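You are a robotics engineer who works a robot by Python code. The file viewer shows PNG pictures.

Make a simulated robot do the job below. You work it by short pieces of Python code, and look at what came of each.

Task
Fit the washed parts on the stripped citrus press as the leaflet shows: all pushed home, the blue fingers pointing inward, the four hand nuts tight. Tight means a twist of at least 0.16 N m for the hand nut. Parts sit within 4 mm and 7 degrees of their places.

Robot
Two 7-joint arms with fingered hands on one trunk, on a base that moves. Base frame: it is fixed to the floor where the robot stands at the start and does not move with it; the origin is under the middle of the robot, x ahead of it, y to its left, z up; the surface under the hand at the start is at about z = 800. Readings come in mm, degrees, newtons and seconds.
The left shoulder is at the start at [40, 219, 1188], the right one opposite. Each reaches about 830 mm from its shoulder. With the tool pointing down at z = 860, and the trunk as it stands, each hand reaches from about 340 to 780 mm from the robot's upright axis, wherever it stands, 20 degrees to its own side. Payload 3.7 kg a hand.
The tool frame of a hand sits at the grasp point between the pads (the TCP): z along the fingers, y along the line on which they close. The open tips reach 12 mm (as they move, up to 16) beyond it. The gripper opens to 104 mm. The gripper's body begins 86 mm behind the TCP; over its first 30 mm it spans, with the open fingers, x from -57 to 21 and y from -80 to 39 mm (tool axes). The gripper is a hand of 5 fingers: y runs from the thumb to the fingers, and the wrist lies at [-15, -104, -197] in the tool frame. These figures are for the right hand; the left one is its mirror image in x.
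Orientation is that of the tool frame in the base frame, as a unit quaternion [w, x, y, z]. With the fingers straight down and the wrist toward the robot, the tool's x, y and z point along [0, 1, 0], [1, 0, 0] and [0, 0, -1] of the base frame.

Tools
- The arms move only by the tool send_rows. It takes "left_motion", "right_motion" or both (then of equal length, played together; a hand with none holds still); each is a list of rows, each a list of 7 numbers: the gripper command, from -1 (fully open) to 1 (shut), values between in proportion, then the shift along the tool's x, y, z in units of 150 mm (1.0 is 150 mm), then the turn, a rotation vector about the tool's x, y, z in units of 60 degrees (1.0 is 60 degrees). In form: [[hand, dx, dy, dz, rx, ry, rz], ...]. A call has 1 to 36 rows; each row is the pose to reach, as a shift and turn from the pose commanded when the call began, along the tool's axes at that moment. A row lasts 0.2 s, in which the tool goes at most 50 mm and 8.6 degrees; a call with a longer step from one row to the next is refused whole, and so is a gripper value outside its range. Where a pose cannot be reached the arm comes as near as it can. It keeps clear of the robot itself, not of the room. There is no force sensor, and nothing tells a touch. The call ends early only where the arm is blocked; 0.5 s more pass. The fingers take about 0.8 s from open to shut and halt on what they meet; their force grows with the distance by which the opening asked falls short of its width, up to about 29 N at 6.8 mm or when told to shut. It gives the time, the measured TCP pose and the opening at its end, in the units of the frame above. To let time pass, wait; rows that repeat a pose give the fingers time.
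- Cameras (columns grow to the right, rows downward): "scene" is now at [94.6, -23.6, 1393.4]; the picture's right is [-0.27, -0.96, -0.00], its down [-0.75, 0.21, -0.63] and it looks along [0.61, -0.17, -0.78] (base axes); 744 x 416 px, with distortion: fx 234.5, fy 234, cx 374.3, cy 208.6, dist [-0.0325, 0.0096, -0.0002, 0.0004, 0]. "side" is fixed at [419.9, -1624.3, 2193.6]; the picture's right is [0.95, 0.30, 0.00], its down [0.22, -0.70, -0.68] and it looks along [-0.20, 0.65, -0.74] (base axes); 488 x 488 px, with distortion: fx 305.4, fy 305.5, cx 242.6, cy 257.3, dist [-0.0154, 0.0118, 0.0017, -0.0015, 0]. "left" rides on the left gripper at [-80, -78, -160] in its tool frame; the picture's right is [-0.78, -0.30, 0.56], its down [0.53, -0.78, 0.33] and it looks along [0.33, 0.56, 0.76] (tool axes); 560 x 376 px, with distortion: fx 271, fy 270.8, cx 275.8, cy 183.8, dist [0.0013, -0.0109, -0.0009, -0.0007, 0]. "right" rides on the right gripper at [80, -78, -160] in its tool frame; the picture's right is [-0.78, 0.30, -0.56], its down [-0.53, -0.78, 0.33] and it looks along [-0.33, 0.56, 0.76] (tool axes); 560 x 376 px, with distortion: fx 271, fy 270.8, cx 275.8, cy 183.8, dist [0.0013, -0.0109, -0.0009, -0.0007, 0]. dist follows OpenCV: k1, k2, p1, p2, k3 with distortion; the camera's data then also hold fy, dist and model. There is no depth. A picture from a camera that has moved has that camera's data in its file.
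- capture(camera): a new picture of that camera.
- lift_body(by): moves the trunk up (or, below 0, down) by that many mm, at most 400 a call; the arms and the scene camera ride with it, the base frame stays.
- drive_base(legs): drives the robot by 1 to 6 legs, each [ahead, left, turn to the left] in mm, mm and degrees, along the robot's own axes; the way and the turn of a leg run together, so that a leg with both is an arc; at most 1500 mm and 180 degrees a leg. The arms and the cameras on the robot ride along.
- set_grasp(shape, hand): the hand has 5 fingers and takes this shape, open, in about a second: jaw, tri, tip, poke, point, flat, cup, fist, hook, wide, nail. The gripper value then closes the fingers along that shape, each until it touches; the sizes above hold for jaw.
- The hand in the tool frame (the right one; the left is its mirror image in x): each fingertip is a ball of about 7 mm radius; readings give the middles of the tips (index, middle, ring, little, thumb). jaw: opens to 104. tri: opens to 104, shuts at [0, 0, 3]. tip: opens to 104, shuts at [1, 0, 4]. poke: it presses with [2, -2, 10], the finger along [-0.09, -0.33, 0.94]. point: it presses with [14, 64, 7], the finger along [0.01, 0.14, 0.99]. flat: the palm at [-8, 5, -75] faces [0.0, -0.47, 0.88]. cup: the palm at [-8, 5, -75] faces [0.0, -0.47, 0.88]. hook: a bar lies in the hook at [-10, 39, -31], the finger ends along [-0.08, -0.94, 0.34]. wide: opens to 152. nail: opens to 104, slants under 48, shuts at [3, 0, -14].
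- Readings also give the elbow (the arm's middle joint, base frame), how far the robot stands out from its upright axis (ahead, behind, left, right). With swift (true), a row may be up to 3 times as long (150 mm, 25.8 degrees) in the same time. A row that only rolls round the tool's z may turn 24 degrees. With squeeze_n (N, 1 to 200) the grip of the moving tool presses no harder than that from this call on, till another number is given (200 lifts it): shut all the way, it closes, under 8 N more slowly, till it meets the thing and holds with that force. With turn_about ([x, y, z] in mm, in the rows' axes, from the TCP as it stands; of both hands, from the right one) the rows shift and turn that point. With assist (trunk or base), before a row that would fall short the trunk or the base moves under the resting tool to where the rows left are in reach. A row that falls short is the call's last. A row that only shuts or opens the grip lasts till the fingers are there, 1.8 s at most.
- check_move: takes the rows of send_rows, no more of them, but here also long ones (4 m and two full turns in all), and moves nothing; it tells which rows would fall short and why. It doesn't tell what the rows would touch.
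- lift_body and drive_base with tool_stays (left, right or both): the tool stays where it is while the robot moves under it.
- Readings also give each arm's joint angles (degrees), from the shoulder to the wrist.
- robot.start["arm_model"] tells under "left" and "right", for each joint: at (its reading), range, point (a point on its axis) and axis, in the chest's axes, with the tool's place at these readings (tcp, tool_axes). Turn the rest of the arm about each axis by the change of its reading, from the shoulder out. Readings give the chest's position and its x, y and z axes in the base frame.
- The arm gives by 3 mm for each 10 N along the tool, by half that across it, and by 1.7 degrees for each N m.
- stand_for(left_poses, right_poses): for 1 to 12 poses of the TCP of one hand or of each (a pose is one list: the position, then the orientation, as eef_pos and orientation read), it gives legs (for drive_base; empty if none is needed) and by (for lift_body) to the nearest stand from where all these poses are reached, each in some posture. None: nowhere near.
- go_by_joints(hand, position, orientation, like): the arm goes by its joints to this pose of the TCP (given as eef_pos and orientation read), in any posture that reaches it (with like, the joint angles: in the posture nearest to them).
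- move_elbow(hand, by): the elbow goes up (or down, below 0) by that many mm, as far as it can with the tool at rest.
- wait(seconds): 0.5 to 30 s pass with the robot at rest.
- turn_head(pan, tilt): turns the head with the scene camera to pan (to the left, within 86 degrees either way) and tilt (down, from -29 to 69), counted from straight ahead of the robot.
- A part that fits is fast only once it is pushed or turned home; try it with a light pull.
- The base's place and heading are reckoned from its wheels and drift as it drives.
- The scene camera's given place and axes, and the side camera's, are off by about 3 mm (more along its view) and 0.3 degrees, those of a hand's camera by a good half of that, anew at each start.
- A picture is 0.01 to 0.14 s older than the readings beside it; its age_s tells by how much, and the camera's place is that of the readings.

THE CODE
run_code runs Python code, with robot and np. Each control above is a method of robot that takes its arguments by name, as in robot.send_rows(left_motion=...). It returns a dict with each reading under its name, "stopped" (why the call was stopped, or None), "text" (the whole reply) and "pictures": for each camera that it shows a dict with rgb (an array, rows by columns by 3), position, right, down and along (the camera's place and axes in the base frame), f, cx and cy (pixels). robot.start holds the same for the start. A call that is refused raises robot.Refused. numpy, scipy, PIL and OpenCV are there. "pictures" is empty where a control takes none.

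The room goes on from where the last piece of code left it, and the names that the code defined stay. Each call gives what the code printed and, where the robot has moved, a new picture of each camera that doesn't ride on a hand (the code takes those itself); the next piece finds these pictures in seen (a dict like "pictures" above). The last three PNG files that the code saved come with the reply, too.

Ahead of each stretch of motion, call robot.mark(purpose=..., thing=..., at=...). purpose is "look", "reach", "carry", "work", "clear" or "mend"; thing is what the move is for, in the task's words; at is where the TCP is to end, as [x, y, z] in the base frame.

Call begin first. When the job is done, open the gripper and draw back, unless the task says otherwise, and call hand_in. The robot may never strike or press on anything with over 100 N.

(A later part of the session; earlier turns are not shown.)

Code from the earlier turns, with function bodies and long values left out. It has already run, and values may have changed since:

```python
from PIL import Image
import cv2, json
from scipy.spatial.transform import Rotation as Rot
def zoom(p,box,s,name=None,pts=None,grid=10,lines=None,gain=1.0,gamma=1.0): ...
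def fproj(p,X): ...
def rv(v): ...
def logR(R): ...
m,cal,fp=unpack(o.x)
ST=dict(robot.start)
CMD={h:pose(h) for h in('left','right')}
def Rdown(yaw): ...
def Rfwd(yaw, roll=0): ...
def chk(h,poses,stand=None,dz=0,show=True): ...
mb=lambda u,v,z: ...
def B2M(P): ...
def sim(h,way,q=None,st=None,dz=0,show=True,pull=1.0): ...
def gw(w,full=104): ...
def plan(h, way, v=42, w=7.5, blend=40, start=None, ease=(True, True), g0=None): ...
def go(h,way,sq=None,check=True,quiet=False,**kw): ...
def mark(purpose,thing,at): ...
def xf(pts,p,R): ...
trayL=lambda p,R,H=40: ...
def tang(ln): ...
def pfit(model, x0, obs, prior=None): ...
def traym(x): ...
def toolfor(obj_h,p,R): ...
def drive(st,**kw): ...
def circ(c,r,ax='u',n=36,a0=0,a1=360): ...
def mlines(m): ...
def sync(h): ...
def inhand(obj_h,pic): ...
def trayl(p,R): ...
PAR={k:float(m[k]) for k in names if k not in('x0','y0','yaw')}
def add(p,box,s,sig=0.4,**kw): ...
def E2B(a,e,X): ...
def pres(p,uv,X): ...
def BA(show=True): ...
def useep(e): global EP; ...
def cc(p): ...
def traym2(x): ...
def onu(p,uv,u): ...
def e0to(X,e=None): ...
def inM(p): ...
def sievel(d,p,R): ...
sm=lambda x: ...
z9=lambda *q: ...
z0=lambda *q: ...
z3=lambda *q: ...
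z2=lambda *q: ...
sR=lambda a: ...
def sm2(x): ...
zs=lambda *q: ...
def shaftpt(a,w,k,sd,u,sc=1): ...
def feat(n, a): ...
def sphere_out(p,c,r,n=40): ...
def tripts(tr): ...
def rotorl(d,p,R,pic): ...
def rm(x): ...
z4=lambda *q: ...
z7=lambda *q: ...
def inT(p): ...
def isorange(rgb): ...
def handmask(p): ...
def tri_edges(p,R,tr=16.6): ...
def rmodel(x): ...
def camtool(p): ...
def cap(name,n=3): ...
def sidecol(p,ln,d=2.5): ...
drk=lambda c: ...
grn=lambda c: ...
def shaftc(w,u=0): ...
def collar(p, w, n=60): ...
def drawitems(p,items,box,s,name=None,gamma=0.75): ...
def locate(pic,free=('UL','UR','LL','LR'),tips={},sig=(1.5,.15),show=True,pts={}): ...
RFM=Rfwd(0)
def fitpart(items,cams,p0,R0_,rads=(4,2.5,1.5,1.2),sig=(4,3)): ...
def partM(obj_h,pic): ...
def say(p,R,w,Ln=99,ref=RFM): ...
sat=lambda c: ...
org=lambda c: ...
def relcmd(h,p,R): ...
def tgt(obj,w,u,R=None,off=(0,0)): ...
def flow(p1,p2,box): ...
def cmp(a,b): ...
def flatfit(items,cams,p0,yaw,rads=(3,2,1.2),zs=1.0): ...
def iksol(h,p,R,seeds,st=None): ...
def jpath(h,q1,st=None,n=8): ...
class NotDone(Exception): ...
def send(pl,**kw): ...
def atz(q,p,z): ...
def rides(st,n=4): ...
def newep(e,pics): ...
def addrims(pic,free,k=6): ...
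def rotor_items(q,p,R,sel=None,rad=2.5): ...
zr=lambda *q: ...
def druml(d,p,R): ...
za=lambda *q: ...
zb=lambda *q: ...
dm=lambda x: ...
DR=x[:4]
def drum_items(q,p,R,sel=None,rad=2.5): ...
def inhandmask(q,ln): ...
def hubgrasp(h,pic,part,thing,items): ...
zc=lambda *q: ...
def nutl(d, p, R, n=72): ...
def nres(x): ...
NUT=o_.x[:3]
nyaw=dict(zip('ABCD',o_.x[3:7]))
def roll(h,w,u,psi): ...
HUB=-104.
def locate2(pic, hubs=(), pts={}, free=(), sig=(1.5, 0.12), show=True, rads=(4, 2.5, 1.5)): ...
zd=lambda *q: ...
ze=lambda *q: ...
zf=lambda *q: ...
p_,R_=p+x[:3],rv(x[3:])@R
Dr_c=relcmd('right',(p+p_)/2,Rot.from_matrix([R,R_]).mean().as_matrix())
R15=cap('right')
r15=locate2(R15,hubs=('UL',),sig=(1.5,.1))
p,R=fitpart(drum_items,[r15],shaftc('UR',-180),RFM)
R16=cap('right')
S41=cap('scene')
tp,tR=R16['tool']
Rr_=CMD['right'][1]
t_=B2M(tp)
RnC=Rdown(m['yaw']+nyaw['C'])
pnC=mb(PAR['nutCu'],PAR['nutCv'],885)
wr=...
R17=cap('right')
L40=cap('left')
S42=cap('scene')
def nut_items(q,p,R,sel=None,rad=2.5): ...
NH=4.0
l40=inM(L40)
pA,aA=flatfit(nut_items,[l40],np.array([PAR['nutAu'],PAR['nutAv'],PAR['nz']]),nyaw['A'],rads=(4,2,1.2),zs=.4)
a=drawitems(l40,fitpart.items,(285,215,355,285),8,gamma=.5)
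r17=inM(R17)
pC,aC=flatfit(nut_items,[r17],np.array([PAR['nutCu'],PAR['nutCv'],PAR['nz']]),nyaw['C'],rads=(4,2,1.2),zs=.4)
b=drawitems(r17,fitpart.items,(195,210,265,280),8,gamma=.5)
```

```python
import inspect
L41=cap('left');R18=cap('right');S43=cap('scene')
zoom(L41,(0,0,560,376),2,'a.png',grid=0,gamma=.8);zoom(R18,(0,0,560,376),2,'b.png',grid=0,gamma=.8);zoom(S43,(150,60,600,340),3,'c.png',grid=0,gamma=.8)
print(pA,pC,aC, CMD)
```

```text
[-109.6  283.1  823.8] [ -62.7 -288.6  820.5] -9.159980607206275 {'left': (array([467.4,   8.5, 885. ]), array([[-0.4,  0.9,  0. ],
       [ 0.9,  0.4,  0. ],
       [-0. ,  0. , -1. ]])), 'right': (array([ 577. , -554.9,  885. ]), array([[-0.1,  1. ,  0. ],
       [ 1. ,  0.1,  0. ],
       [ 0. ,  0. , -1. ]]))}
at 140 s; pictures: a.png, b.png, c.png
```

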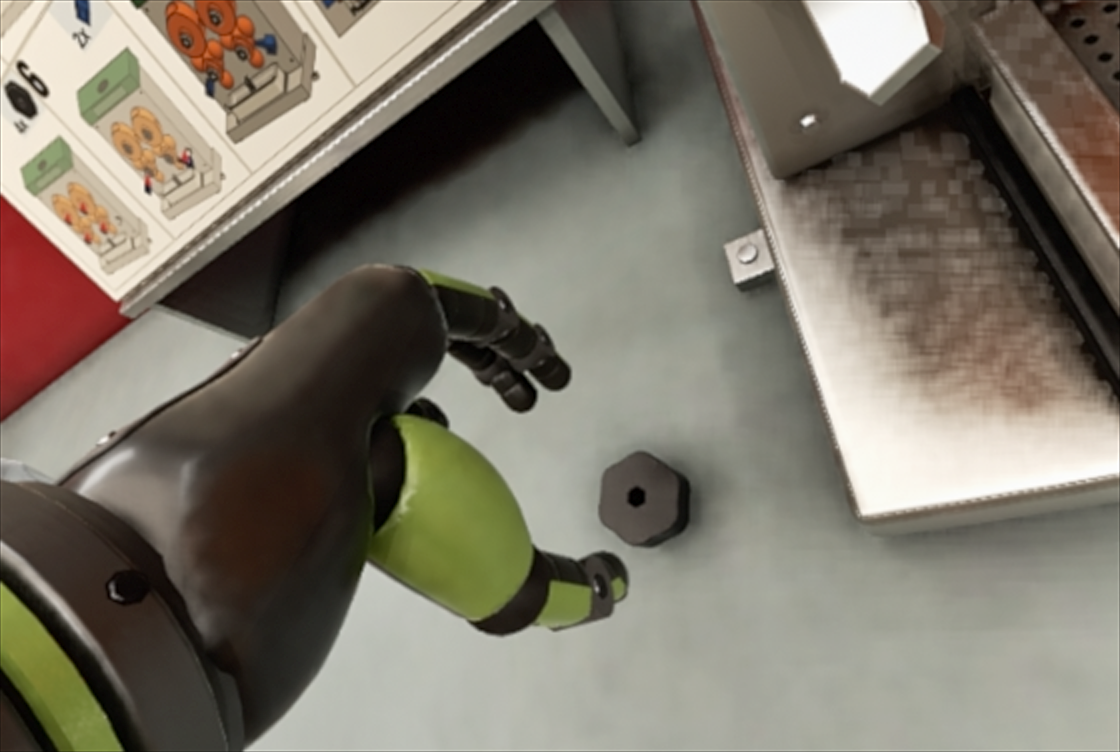

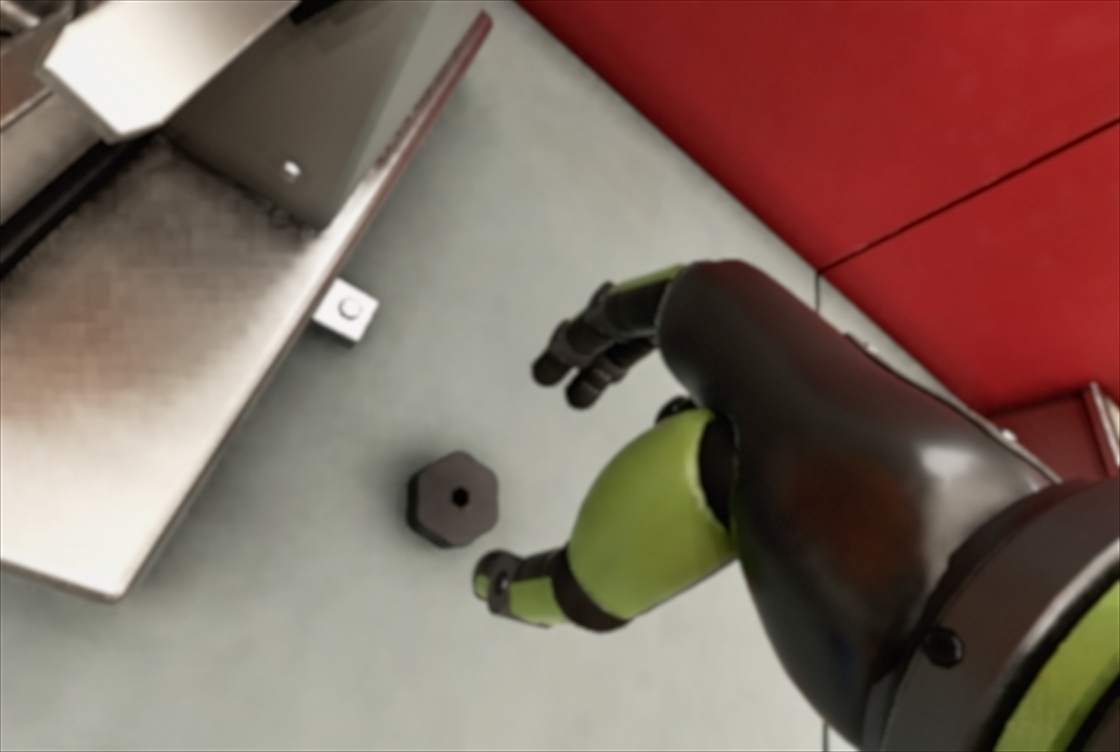

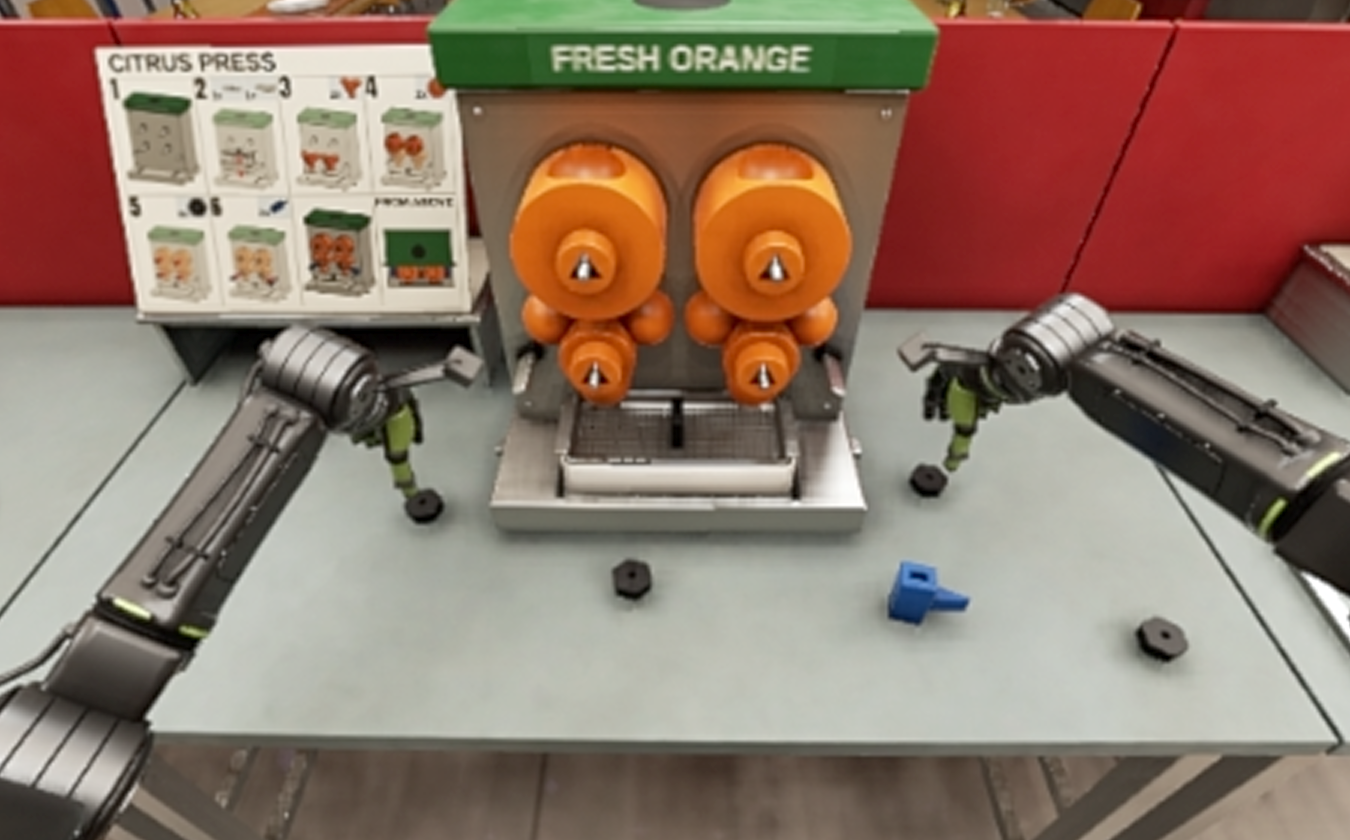

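```python
l41=inM(L41);r18=inM(R18)
pA2,aA2=flatfit(nut_items,[l41],np.array([-105.5,283,820.6]),16.1,zs=0.5)
itA=fitpart.items
pC2,aC2=flatfit(nut_items,[r18],np.array(pC),aC,zs=0.5)
itC=fitpart.items
a=drawitems(l41,itA,(280,200,380,300),7);b=drawitems(r18,itC,(180,200,280,300),7)
Image.fromarray(np.hstack([a,b])).save('a.png')
for h,pic,p,a_ in(('left',L41,pA2,aA2),('right',R18,pC2,aC2)):
    tp,tR=pic['tool'];print(h,'tool M',B2M(tp).round(1),'cmd',B2M(CMD[h][0]).round(1),'nut in tool',(tR.T@(mb(*p)-tp)).round(1), 'rot tool vs cmd',np.degrees(logR(CMD[h][1].T@tR)).round(2))
```

```text
n 123 median |res| 0.24 inl 0.94
part at [-109.6  283.1  823.8] yaw 16.1
n 120 median |res| 0.22 inl 0.98
part at [ -62.7 -288.6  820.5] yaw -9.2
left tool M [-108.2  283.2  885.9] cmd [-105.5  283.2  885. ] nut in tool [ 0.2 -1.5 62. ] rot tool vs cmd [-0.1  0.1  0. ]
right tool M [ -59.  -288.7  884.3] cmd [ -61.4 -289.   885. ] nut in tool [ 0.  -3.6 63.8] rot tool vs cmd [ 0.1 -0.1  0.1]
at 140 s; pictures: a.png
```

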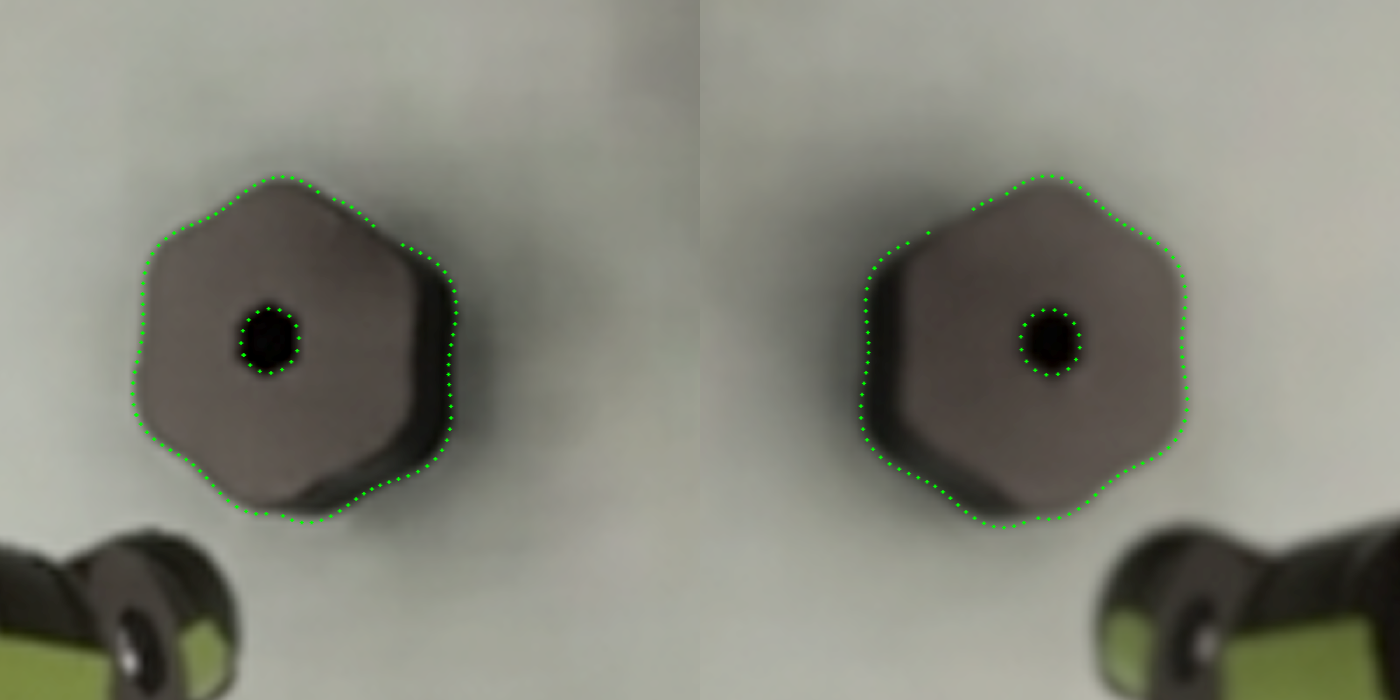

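```python
cl,Rl=CMD['left'];cr,Rr=CMD['right']
gl=cl+Rl@[0.6,-1.1,66.5];gr_=cr+Rr@[0,-3.7,66.5]
RA=Rdown(m['yaw']+16.1);RC=Rdown(m['yaw']-9.2)
print(B2M(gl),B2M(gr_))
mark('reach','hand nuts (one for each hand)',gl)
send({'left':plan('left',[(gl+[0,0,25],RA),(gl,RA,dict(v=18))],v=30,blend=10),'right':plan('right',[(gr_+[0,0,25],RC),(gr_,RC,dict(v=18))],v=30,blend=10)})
L42=cap('left');R19=cap('right')
for pic,nm in((L42,'a.png'),(R19,'b.png')):
    q=inT(pic);p,R=fitpart(nut_items,[q],np.array([0,0,-3.]),np.eye(3),sig=(4,1));print(p.round(1),np.degrees(logR(R)).round(1))
    drawitems(q,fitpart.items,(180,120,380,290),5,nm)
```

```text
[-106.7  283.5  818.5] [ -65.  -288.8  818.5]
left t=141.4 p [466.    9.6 818. ] dev(tool) [1.  0.3 0.5] [ 0.1 -0.3 -0.2] w 61.8 q [ 39.  28. -31.  78.  18. -71.  38.] elb [ 75.  41. 974.] chest z 1186.2
right t=141.4 p [ 573.6 -554.3  817.1] dev(tool) [0.8 0.3 1.4] [ 0.2  0.1 -0.3] w 61.6 q [ 64.  37. -76.  63.  47. -50.  46.] elb [ 213. -702. 1079.] chest z 1186.2
n 88 median |res| 0.20 inl 0.90
[ 0.2 -0.5 -3.7] [ 0.6  2.2 -0.1]
n 73 median |res| 0.19 inl 0.89
[-0.8  1.1 -1.2] [-0.  -1.8  0.1]
at 141 s; pictures: scene, side, a.png, b.png
```

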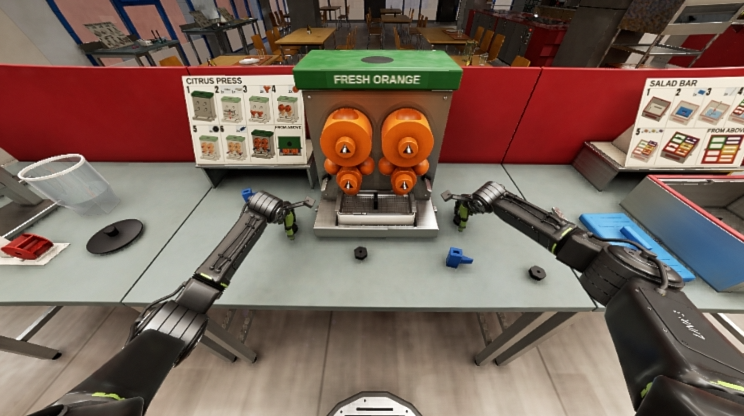

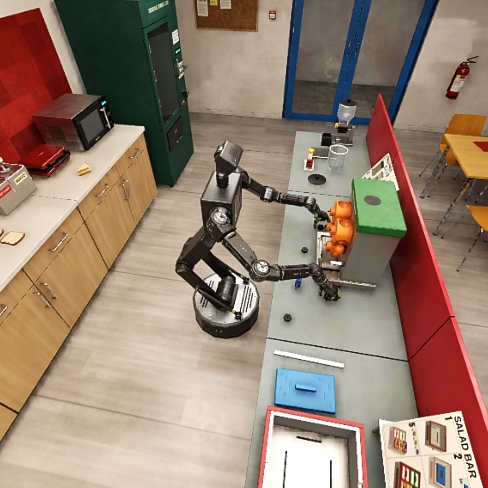

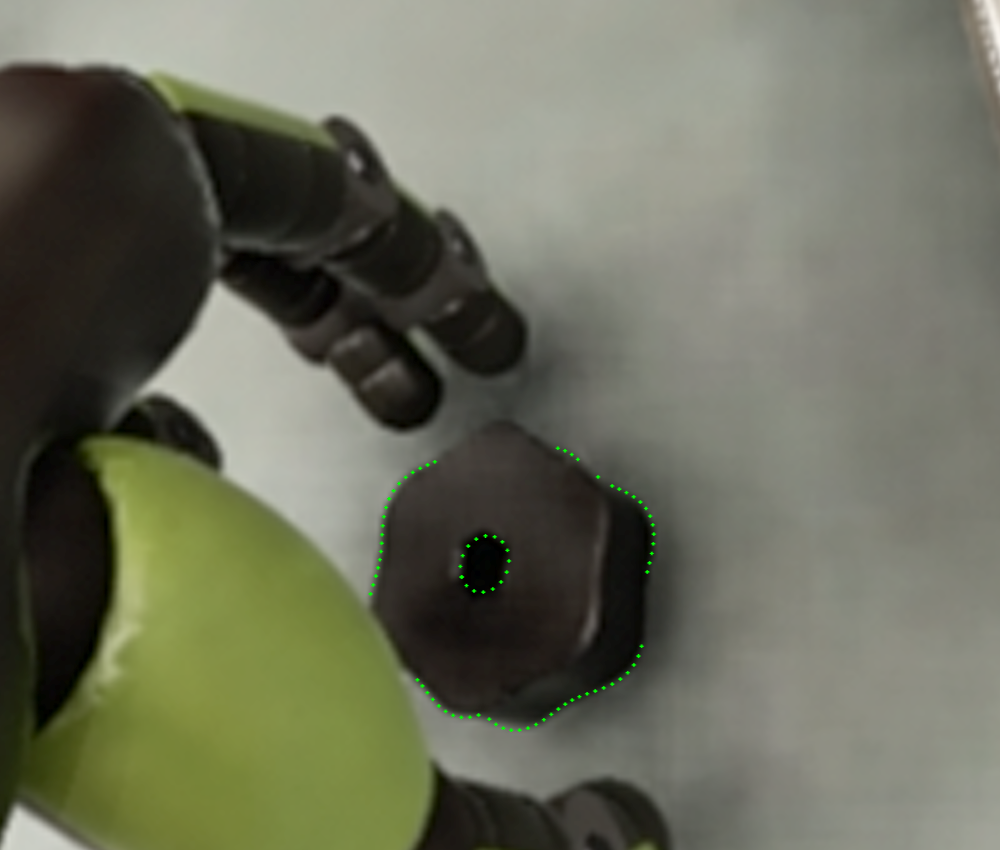

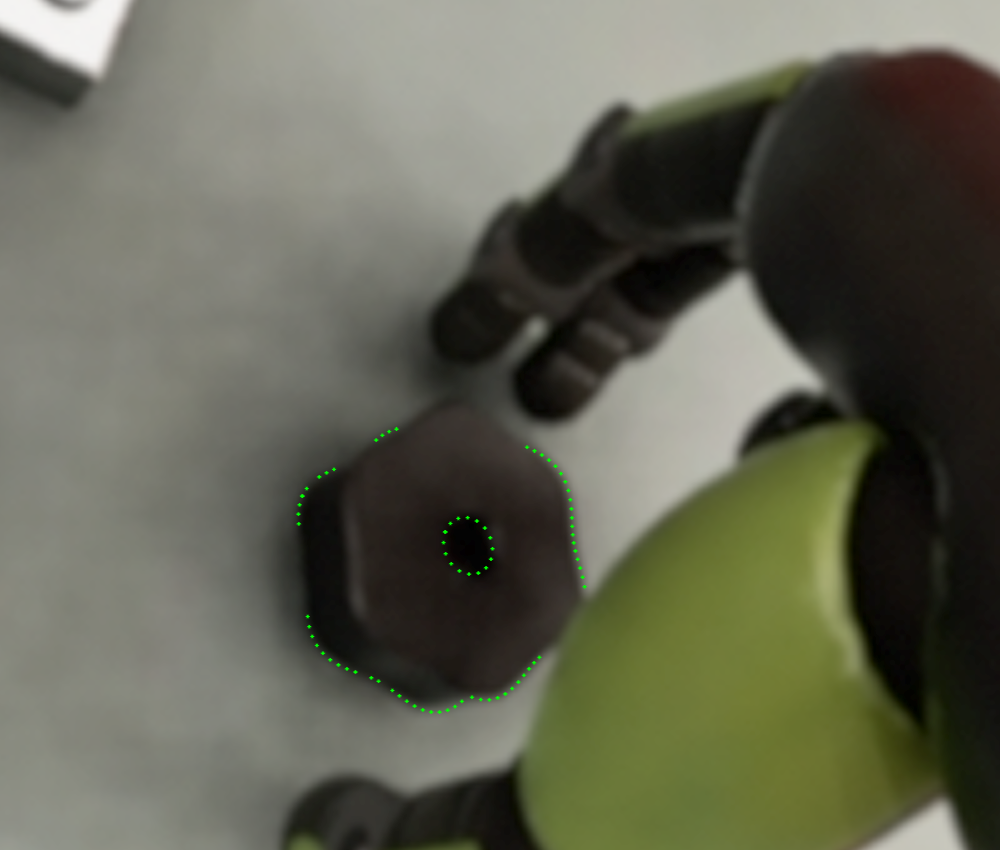

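```python
send({'left':([CMD['left']],[1.]),'right':([CMD['right']],[1.])},check=False,squeeze_n=22)
print(ST['left_fingertips'],ST['right_fingertips'])
L43=cap('left');R20=cap('right')
for pic,nm in((L43,'a.png'),(R20,'b.png')):
    q=inT(pic);p,R=fitpart(nut_items,[q],np.array([0,0,-3.]),np.eye(3),sig=(4,2));print(p.round(1),np.degrees(logR(R)).round(1))
    drawitems(q,fitpart.items,(180,120,380,290),5,nm)
```

```text
left t=143.1 p [465.9   9.7 818.1] dev(tool) [1.1 0.2 0.4] [ 0.1 -0.3 -0.2] w 34.8 q [ 39.  28. -31.  78.  18. -71.  38.] elb [ 75.  41. 974.] chest z 1186.1
right t=143.1 p [ 573.9 -554.6  816.2] dev(tool) [0.5 0.6 2.3] [ 0.2 -0.  -0.2] w 34.1 q [ 64.  37. -76.  63.  47. -50.  46.] elb [ 213. -702. 1077.] chest z 1186.1
[[-9.6, 23.1, 4.3], [10.1, 24.1, 4.1], [25.3, -7.0, -59.0], [36.0, -8.5, -64.7], [-0.3, -26.2, 3.3]] [[8.0, 24.1, 3.6], [-9.8, 22.3, 4.1], [-25.2, -7.1, -58.6], [-35.8, -8.8, -65.2], [0.0, -24.6, 3.0]]
n 47 median |res| 0.17 inl 0.94
[ 0.4 -0.6 -3.5] [0.6 2.4 2.5]
n 45 median |res| 0.14 inl 0.93
[-0.2 -0.4 -1.5] [-0.6 -2.3  1.1]
at 143 s; pictures: scene, side, a.png, b.png
```

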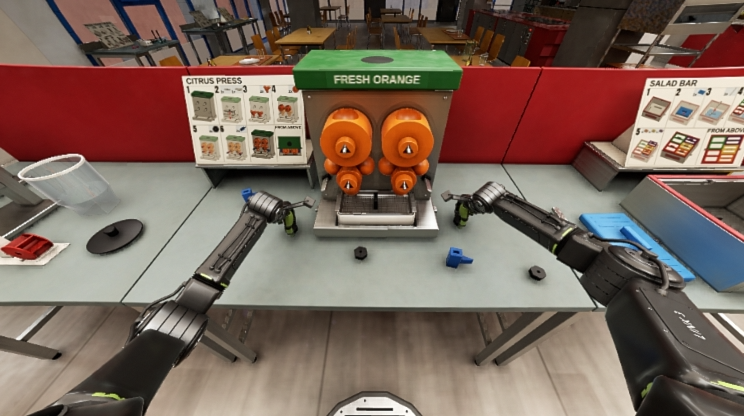

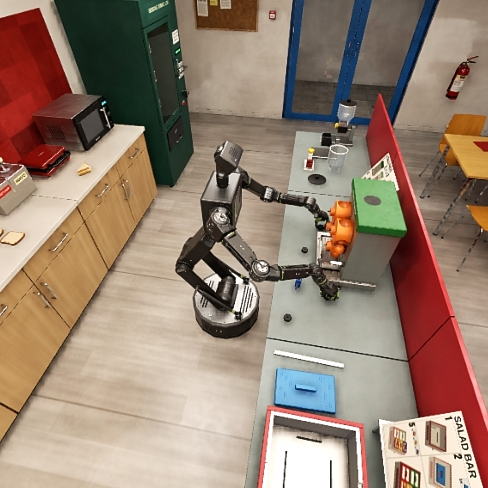

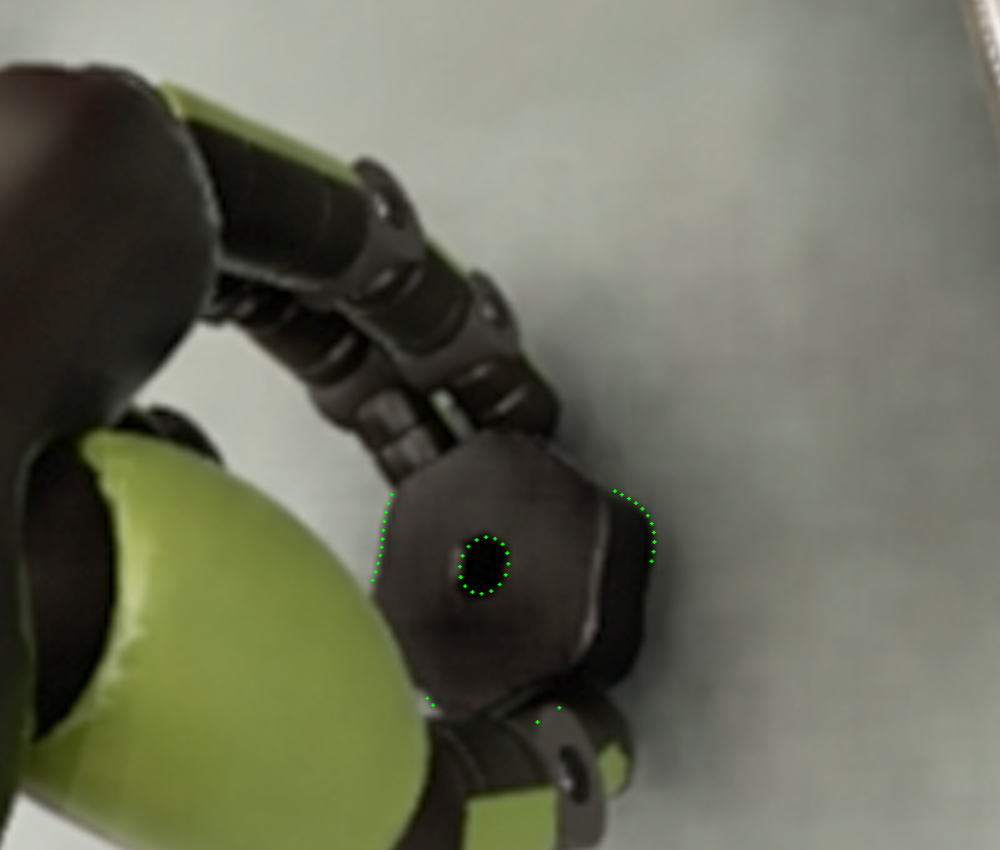

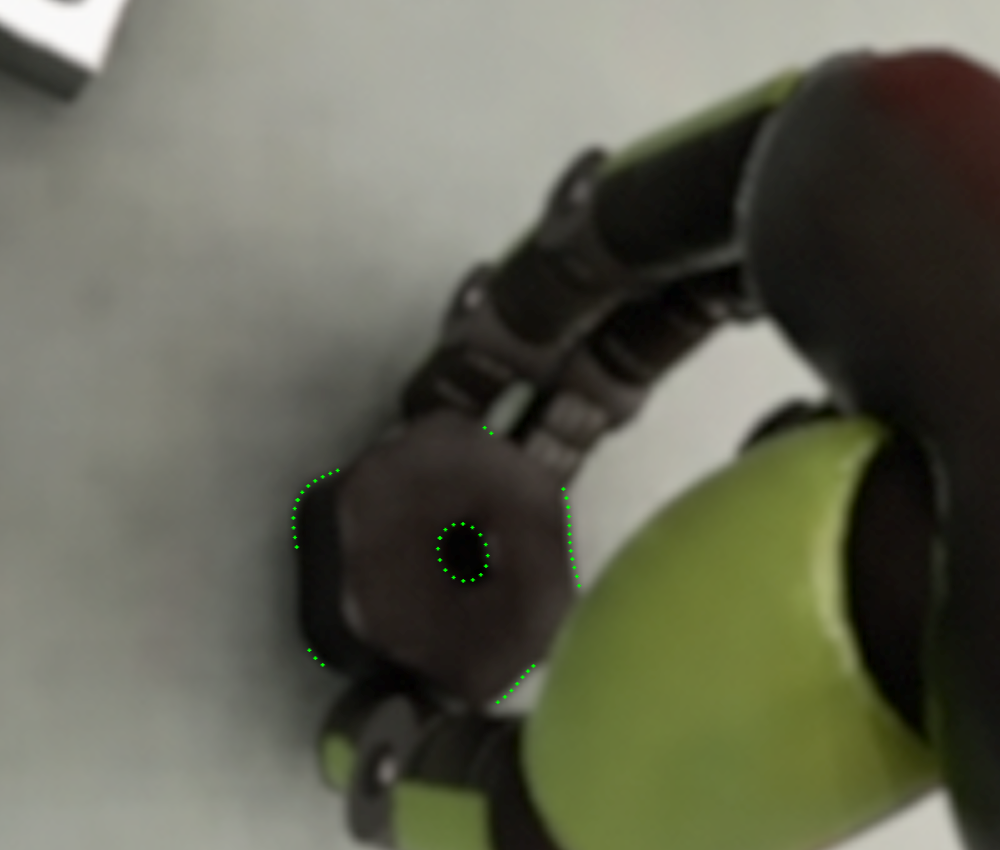

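```python
Y=m['yaw']
def RP(pitch,psi=0,yaw=0): # pitch 0 = fingers down, 90 = into the face
    return rv([0,0,Y+yaw])@rv([0,90-pitch,0])@RFM@rv([0,0,psi])
print(np.abs(RP(0)-Rdown(Y)).max(),np.abs(RP(90,30)-Rfwd(Y,30)).max())
def wayUL(psi):
    return [(gl+[0,0,45],RA),(mb(-200,200,990),RP(50,psi*0.3,5)),(mb(*shaftc('UL',-185))+[0,0,-15],RP(85,psi*.9)),(mb(*shaftc('UL',-172)),RP(90,psi))]
for psi in(0,-60):
    print(psi);q=sim('left',wayUL(psi))
    q2=sim('left',[roll('left','UL',-135,a) for a in range(psi,301,30)],q=q)
```

```text
2.2204460492503128e-16 0.0
0
   [466.   9. 863.] [ 42.  29. -30.  82.  20. -78.  38.] elb [ 88.  47. 987.] err 0.0 maxstep 4
   [383. -85. 990.] [ 13.  36. -33. 128. -30. -60.  60.] elb [-41.  65. 932.] err 0.0 maxstep 9
   [ 412. -205. 1096.] [ 18.  16. -42. 115. -84. -45.  85.] elb [  6. -30. 898.] err 0.0 maxstep 8
   [ 425. -203. 1111.] [ 22.  16. -42. 110. -91. -45.  93.] elb [ 21. -28. 905.] err 0.0 maxstep 8
   [ 462. -199. 1111.] [ 27.  15. -42. 103. -91. -44.  97.] elb [ 47. -31. 916.] err 0.0 maxstep 4
   [ 462. -199. 1111.] [ 30.  26. -43. 108. -78. -29.  70.] elb [ 46.  27. 942.] err 0.0 maxstep 7
   [ 462. -199. 1111.] [ 47.  41. -59. 113. -45. -27.  34.] elb [  70.   99. 1024.] err 0.0 maxstep 8
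   [ 462. -199. 1111.] [ 77.  48. -86. 117. -13. -31.   3.] elb [  97.  130. 1137.] err 0.0 maxstep 7
   [ 462. -199. 1111.] [ 104.   43. -109.  117.   17.  -37.  -27.] elb [ 117.  112. 1239.] err 0.0 maxstep 6
   [ 462. -199. 1111.] [ 118.   32. -119.  115.   41.  -48.  -53.] elb [ 135.   63. 1309.] err 0.0 maxstep 5
   [ 462. -199. 1111.] [ 123.   20. -123.  110.   55.  -63.  -75.] elb [ 154.    3. 1341.] err 0.0 maxstep 5
   [ 462. -199. 1111.] [ 122.    9. -125.  104.   59.  -80.  -94.] elb [ 173.  -54. 1343.] err 0.0 maxstep 3
   [ 462. -199. 1111.] [ 120.   -2. -131.  100.   58.  -93. -111.] elb [ 186. -108. 1333.] err 0.0 maxstep 3
   [ 462. -199. 1111.] [ 117.   -9. -140.   96.   53. -104. -127.] elb [ 193. -148. 1315.] err 0.0 maxstep 3
   [ 462. -199. 1111.] [ 114.   -9. -144.   97.   39. -112. -151.] elb [ 200. -144. 1298.] err 15.4 maxstep 5
-60
   [466.   9. 863.] [ 42.  29. -30.  82.  20. -78.  38.] elb [ 88.  47. 987.] err 0.0 maxstep 4
   [383. -85. 990.] [ 14.  28. -35. 127. -39. -71.  72.] elb [-27.  29. 913.] err 0.0 maxstep 9
   [ 412. -205. 1096.] [ 21.  -2. -44. 108. -84. -74. 116.] elb [  31. -130.  895.] err 0.0 maxstep 6
   [ 425. -203. 1111.] [ 24.  -4. -43. 104. -86. -75. 125.] elb [  48. -137.  903.] err 0.0 maxstep 4
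   [ 462. -199. 1111.] [ 29.  -4. -41.  96. -84. -73. 128.] elb [  71. -137.  917.] err 0.0 maxstep 4
   [ 462. -199. 1111.] [ 30.   8. -47.  98. -87. -64. 114.] elb [ 69. -69. 919.] err 0.0 maxstep 3
   [ 462. -199. 1111.] [ 32.  20. -51. 103. -85. -52.  97.] elb [ 64.  -3. 937.] err 0.0 maxstep 4
   [ 462. -199. 1111.] [ 37.  32. -53. 108. -75. -38.  74.] elb [ 63.  55. 972.] err 0.0 maxstep 6
   [ 462. -199. 1111.] [ 52.  43. -65. 113. -48. -30.  40.] elb [  76.  107. 1041.] err 0.0 maxstep 7
   [ 462. -199. 1111.] [ 80.  48. -90. 117. -15. -32.   6.] elb [  98.  130. 1147.] err 0.0 maxstep 7
   [ 462. -199. 1111.] [ 107.   42. -112.  117.   16.  -37.  -23.] elb [ 117.  109. 1249.] err 0.0 maxstep 6
   [ 462. -199. 1111.] [ 121.   30. -123.  115.   41.  -46.  -50.] elb [ 133.   56. 1322.] err 0.0 maxstep 5
   [ 462. -199. 1111.] [ 125.   18. -126.  110.   56.  -60.  -73.] elb [ 150.   -5. 1353.] err 0.0 maxstep 5
   [ 462. -199. 1111.] [ 124.    7. -127.  104.   60.  -78.  -93.] elb [ 170.  -61. 1351.] err 0.0 maxstep 4
   [ 462. -199. 1111.] [ 121.   -2. -132.  100.   59.  -92. -110.] elb [ 183. -113. 1338.] err 0.0 maxstep 3
   [ 462. -199. 1111.] [ 118.  -10. -140.   96.   54. -104. -127.] elb [ 192. -151. 1316.] err 0.0 maxstep 3
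   [ 462. -199. 1111.] [ 114.   -9. -144.   97.   39. -112. -151.] elb [ 200. -144. 1298.] err 15.4 maxstep 5
at 143 s; pictures: none, as the robot has not moved
```

```python
way=wayUL(0);way[-1]=(mb(*shaftc('UL',-168)),RP(90,0))
mark('carry','hand nut (upper left)',way[-1][0])
go('left',way,v=44,w=8)
L44=cap('left');S44=cap('scene')
q=inT(L44);nA=fitpart(nut_items,[q],np.array([0,0,-3.5]),np.eye(3),sig=(4,2));print(nA[0].round(1),np.degrees(logR(nA[1])).round(1))
drawitems(q,fitpart.items,(180,120,400,290),5,'a.png')
zoom(L44,(0,0,560,376),2,'b.png',grid=0,gamma=.8)
zoom(S44,(280,100,420,220),8,'c.png',grid=0,gamma=.8)
```

```text
left t=146.7 p [ 427.9 -201.7 1111.9] dev(tool) [ 1.   0.7 -0.9] [-0.1 -0.5  0.2] w 32.9 q [ 22.  17. -42. 110. -90. -44.  93.] elb [ 23. -26. 906.] chest z 1186.6
n 47 median |res| 0.28 inl 0.85
[ 2.4  0.3 -1.1] [ 4.6  2.3 -0.2]
at 147 s; pictures: scene, side, a.png, b.png, c.png
```

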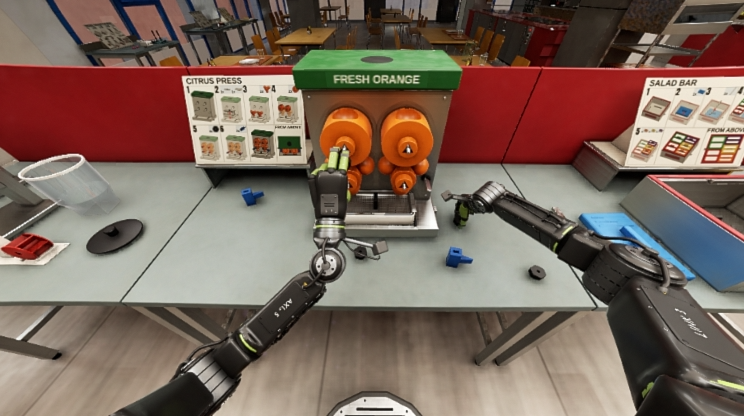

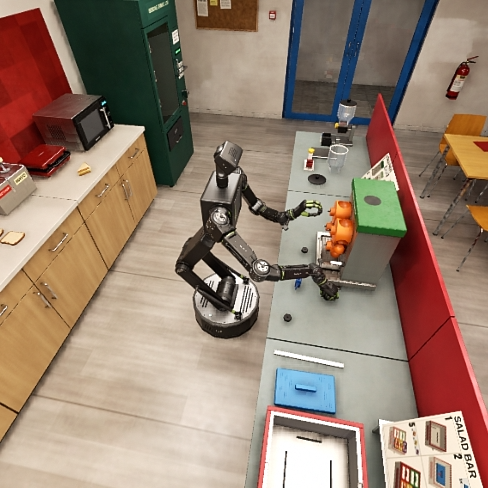

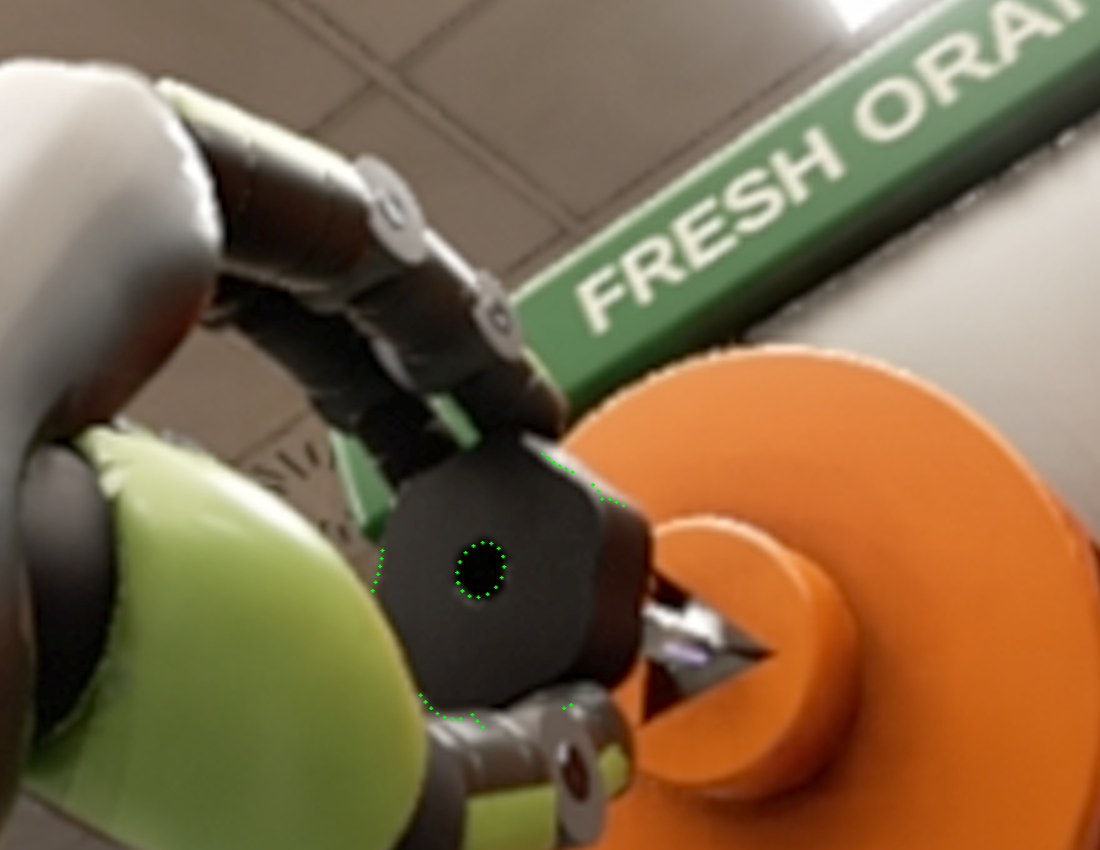

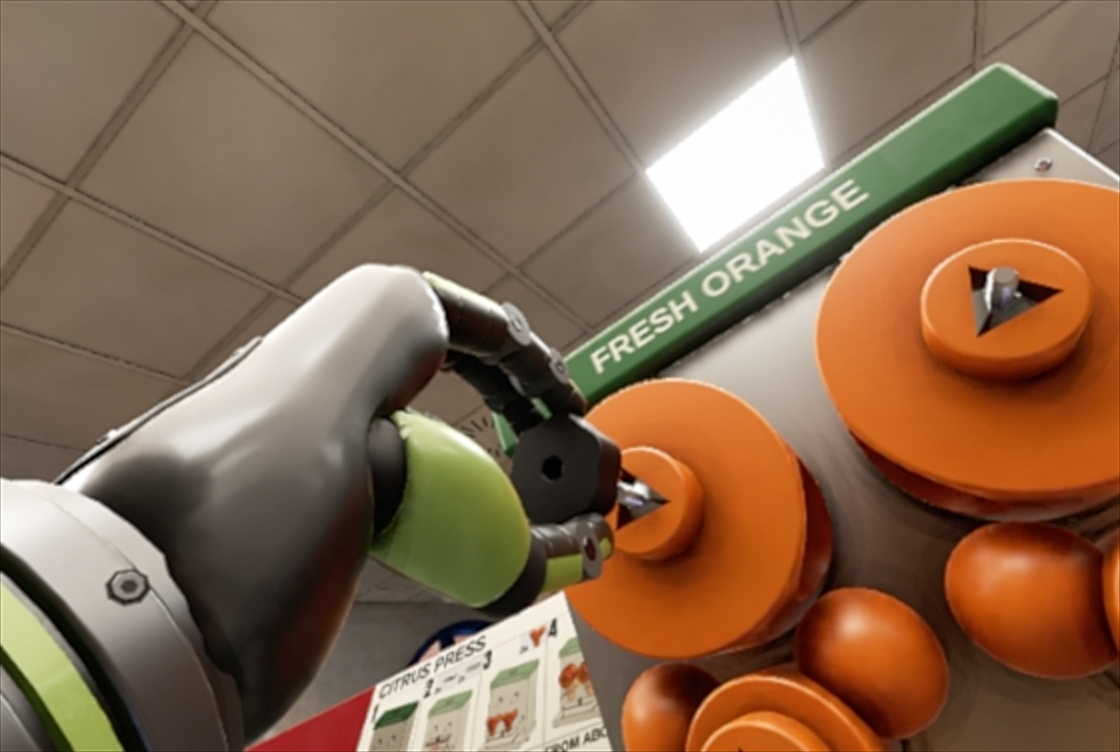

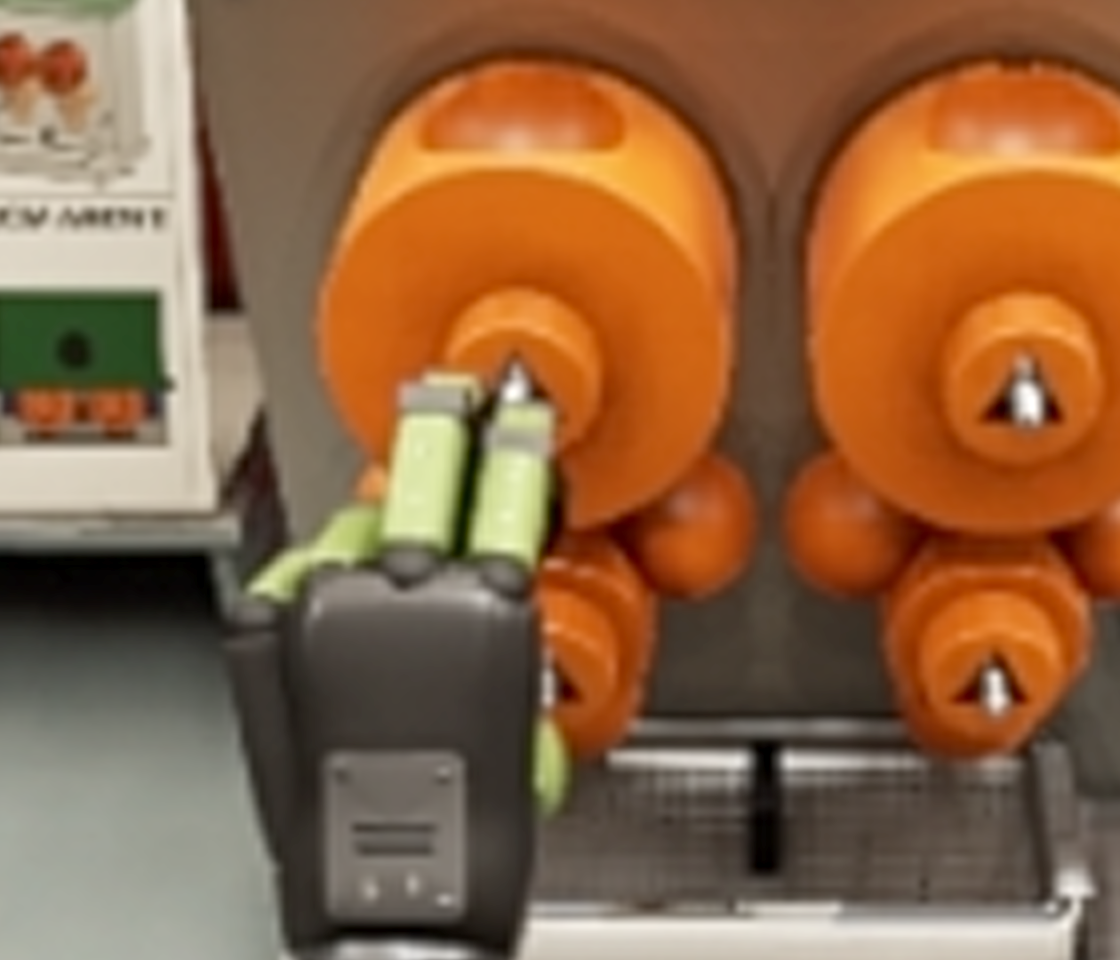

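```python
print(ST['left_fingertips'])
def nutov(pic,p,R,box,s,name=None,gamma=.6,boss=True):
    q=inT(pic);ls=nutl(NUT,p,R,96);ls=[ls[0],ls[1],xf(circ([0,0,0],NH,'z',16),p,R)]
    return zoom(q,box,s,name,lines=ls,grid=0,gamma=gamma)
box=(240,190,330,280)
a=nutov(L43,np.array([.4,-.6,-3.5]),rv([0,0,1.5]),box,7);b=nutov(L44,np.array([.4,-.6,-3.5]),rv([0,0,1.5]),box,7)
c=zoom(L43,box,7,grid=0,gamma=.5);d=zoom(L44,box,7,grid=0,gamma=.5)
Image.fromarray(np.vstack([np.hstack([a,b]),np.hstack([c,d])])).save('a.png')
zoom(L44,(460,110,550,190),10,'b.png',pts=[mb(*shaftc('UR',-119.6)),mb(*shaftc('UR',HUB))])
l44=locate2(L44,hubs=('UL','UR'))
drawitems(l44,l44['items'],(280,100,560,300),4,'c.png')
print(fproj(l44,shaftc('UR',-119.6)))
```

```text
[[-9.1, 21.8, 3.6], [8.8, 23.5, 3.9], [24.8, -5.3, -66.2], [37.0, -7.0, -71.0], [-0.3, -26.2, 3.3]]
left cam corr [0.26, -2.84, -0.26, 0.0, 0.01, 0.01] n [27, 6, 39, 5] []
[[503.5 141. ]]
at 147 s; pictures: a.png, b.png, c.png
```

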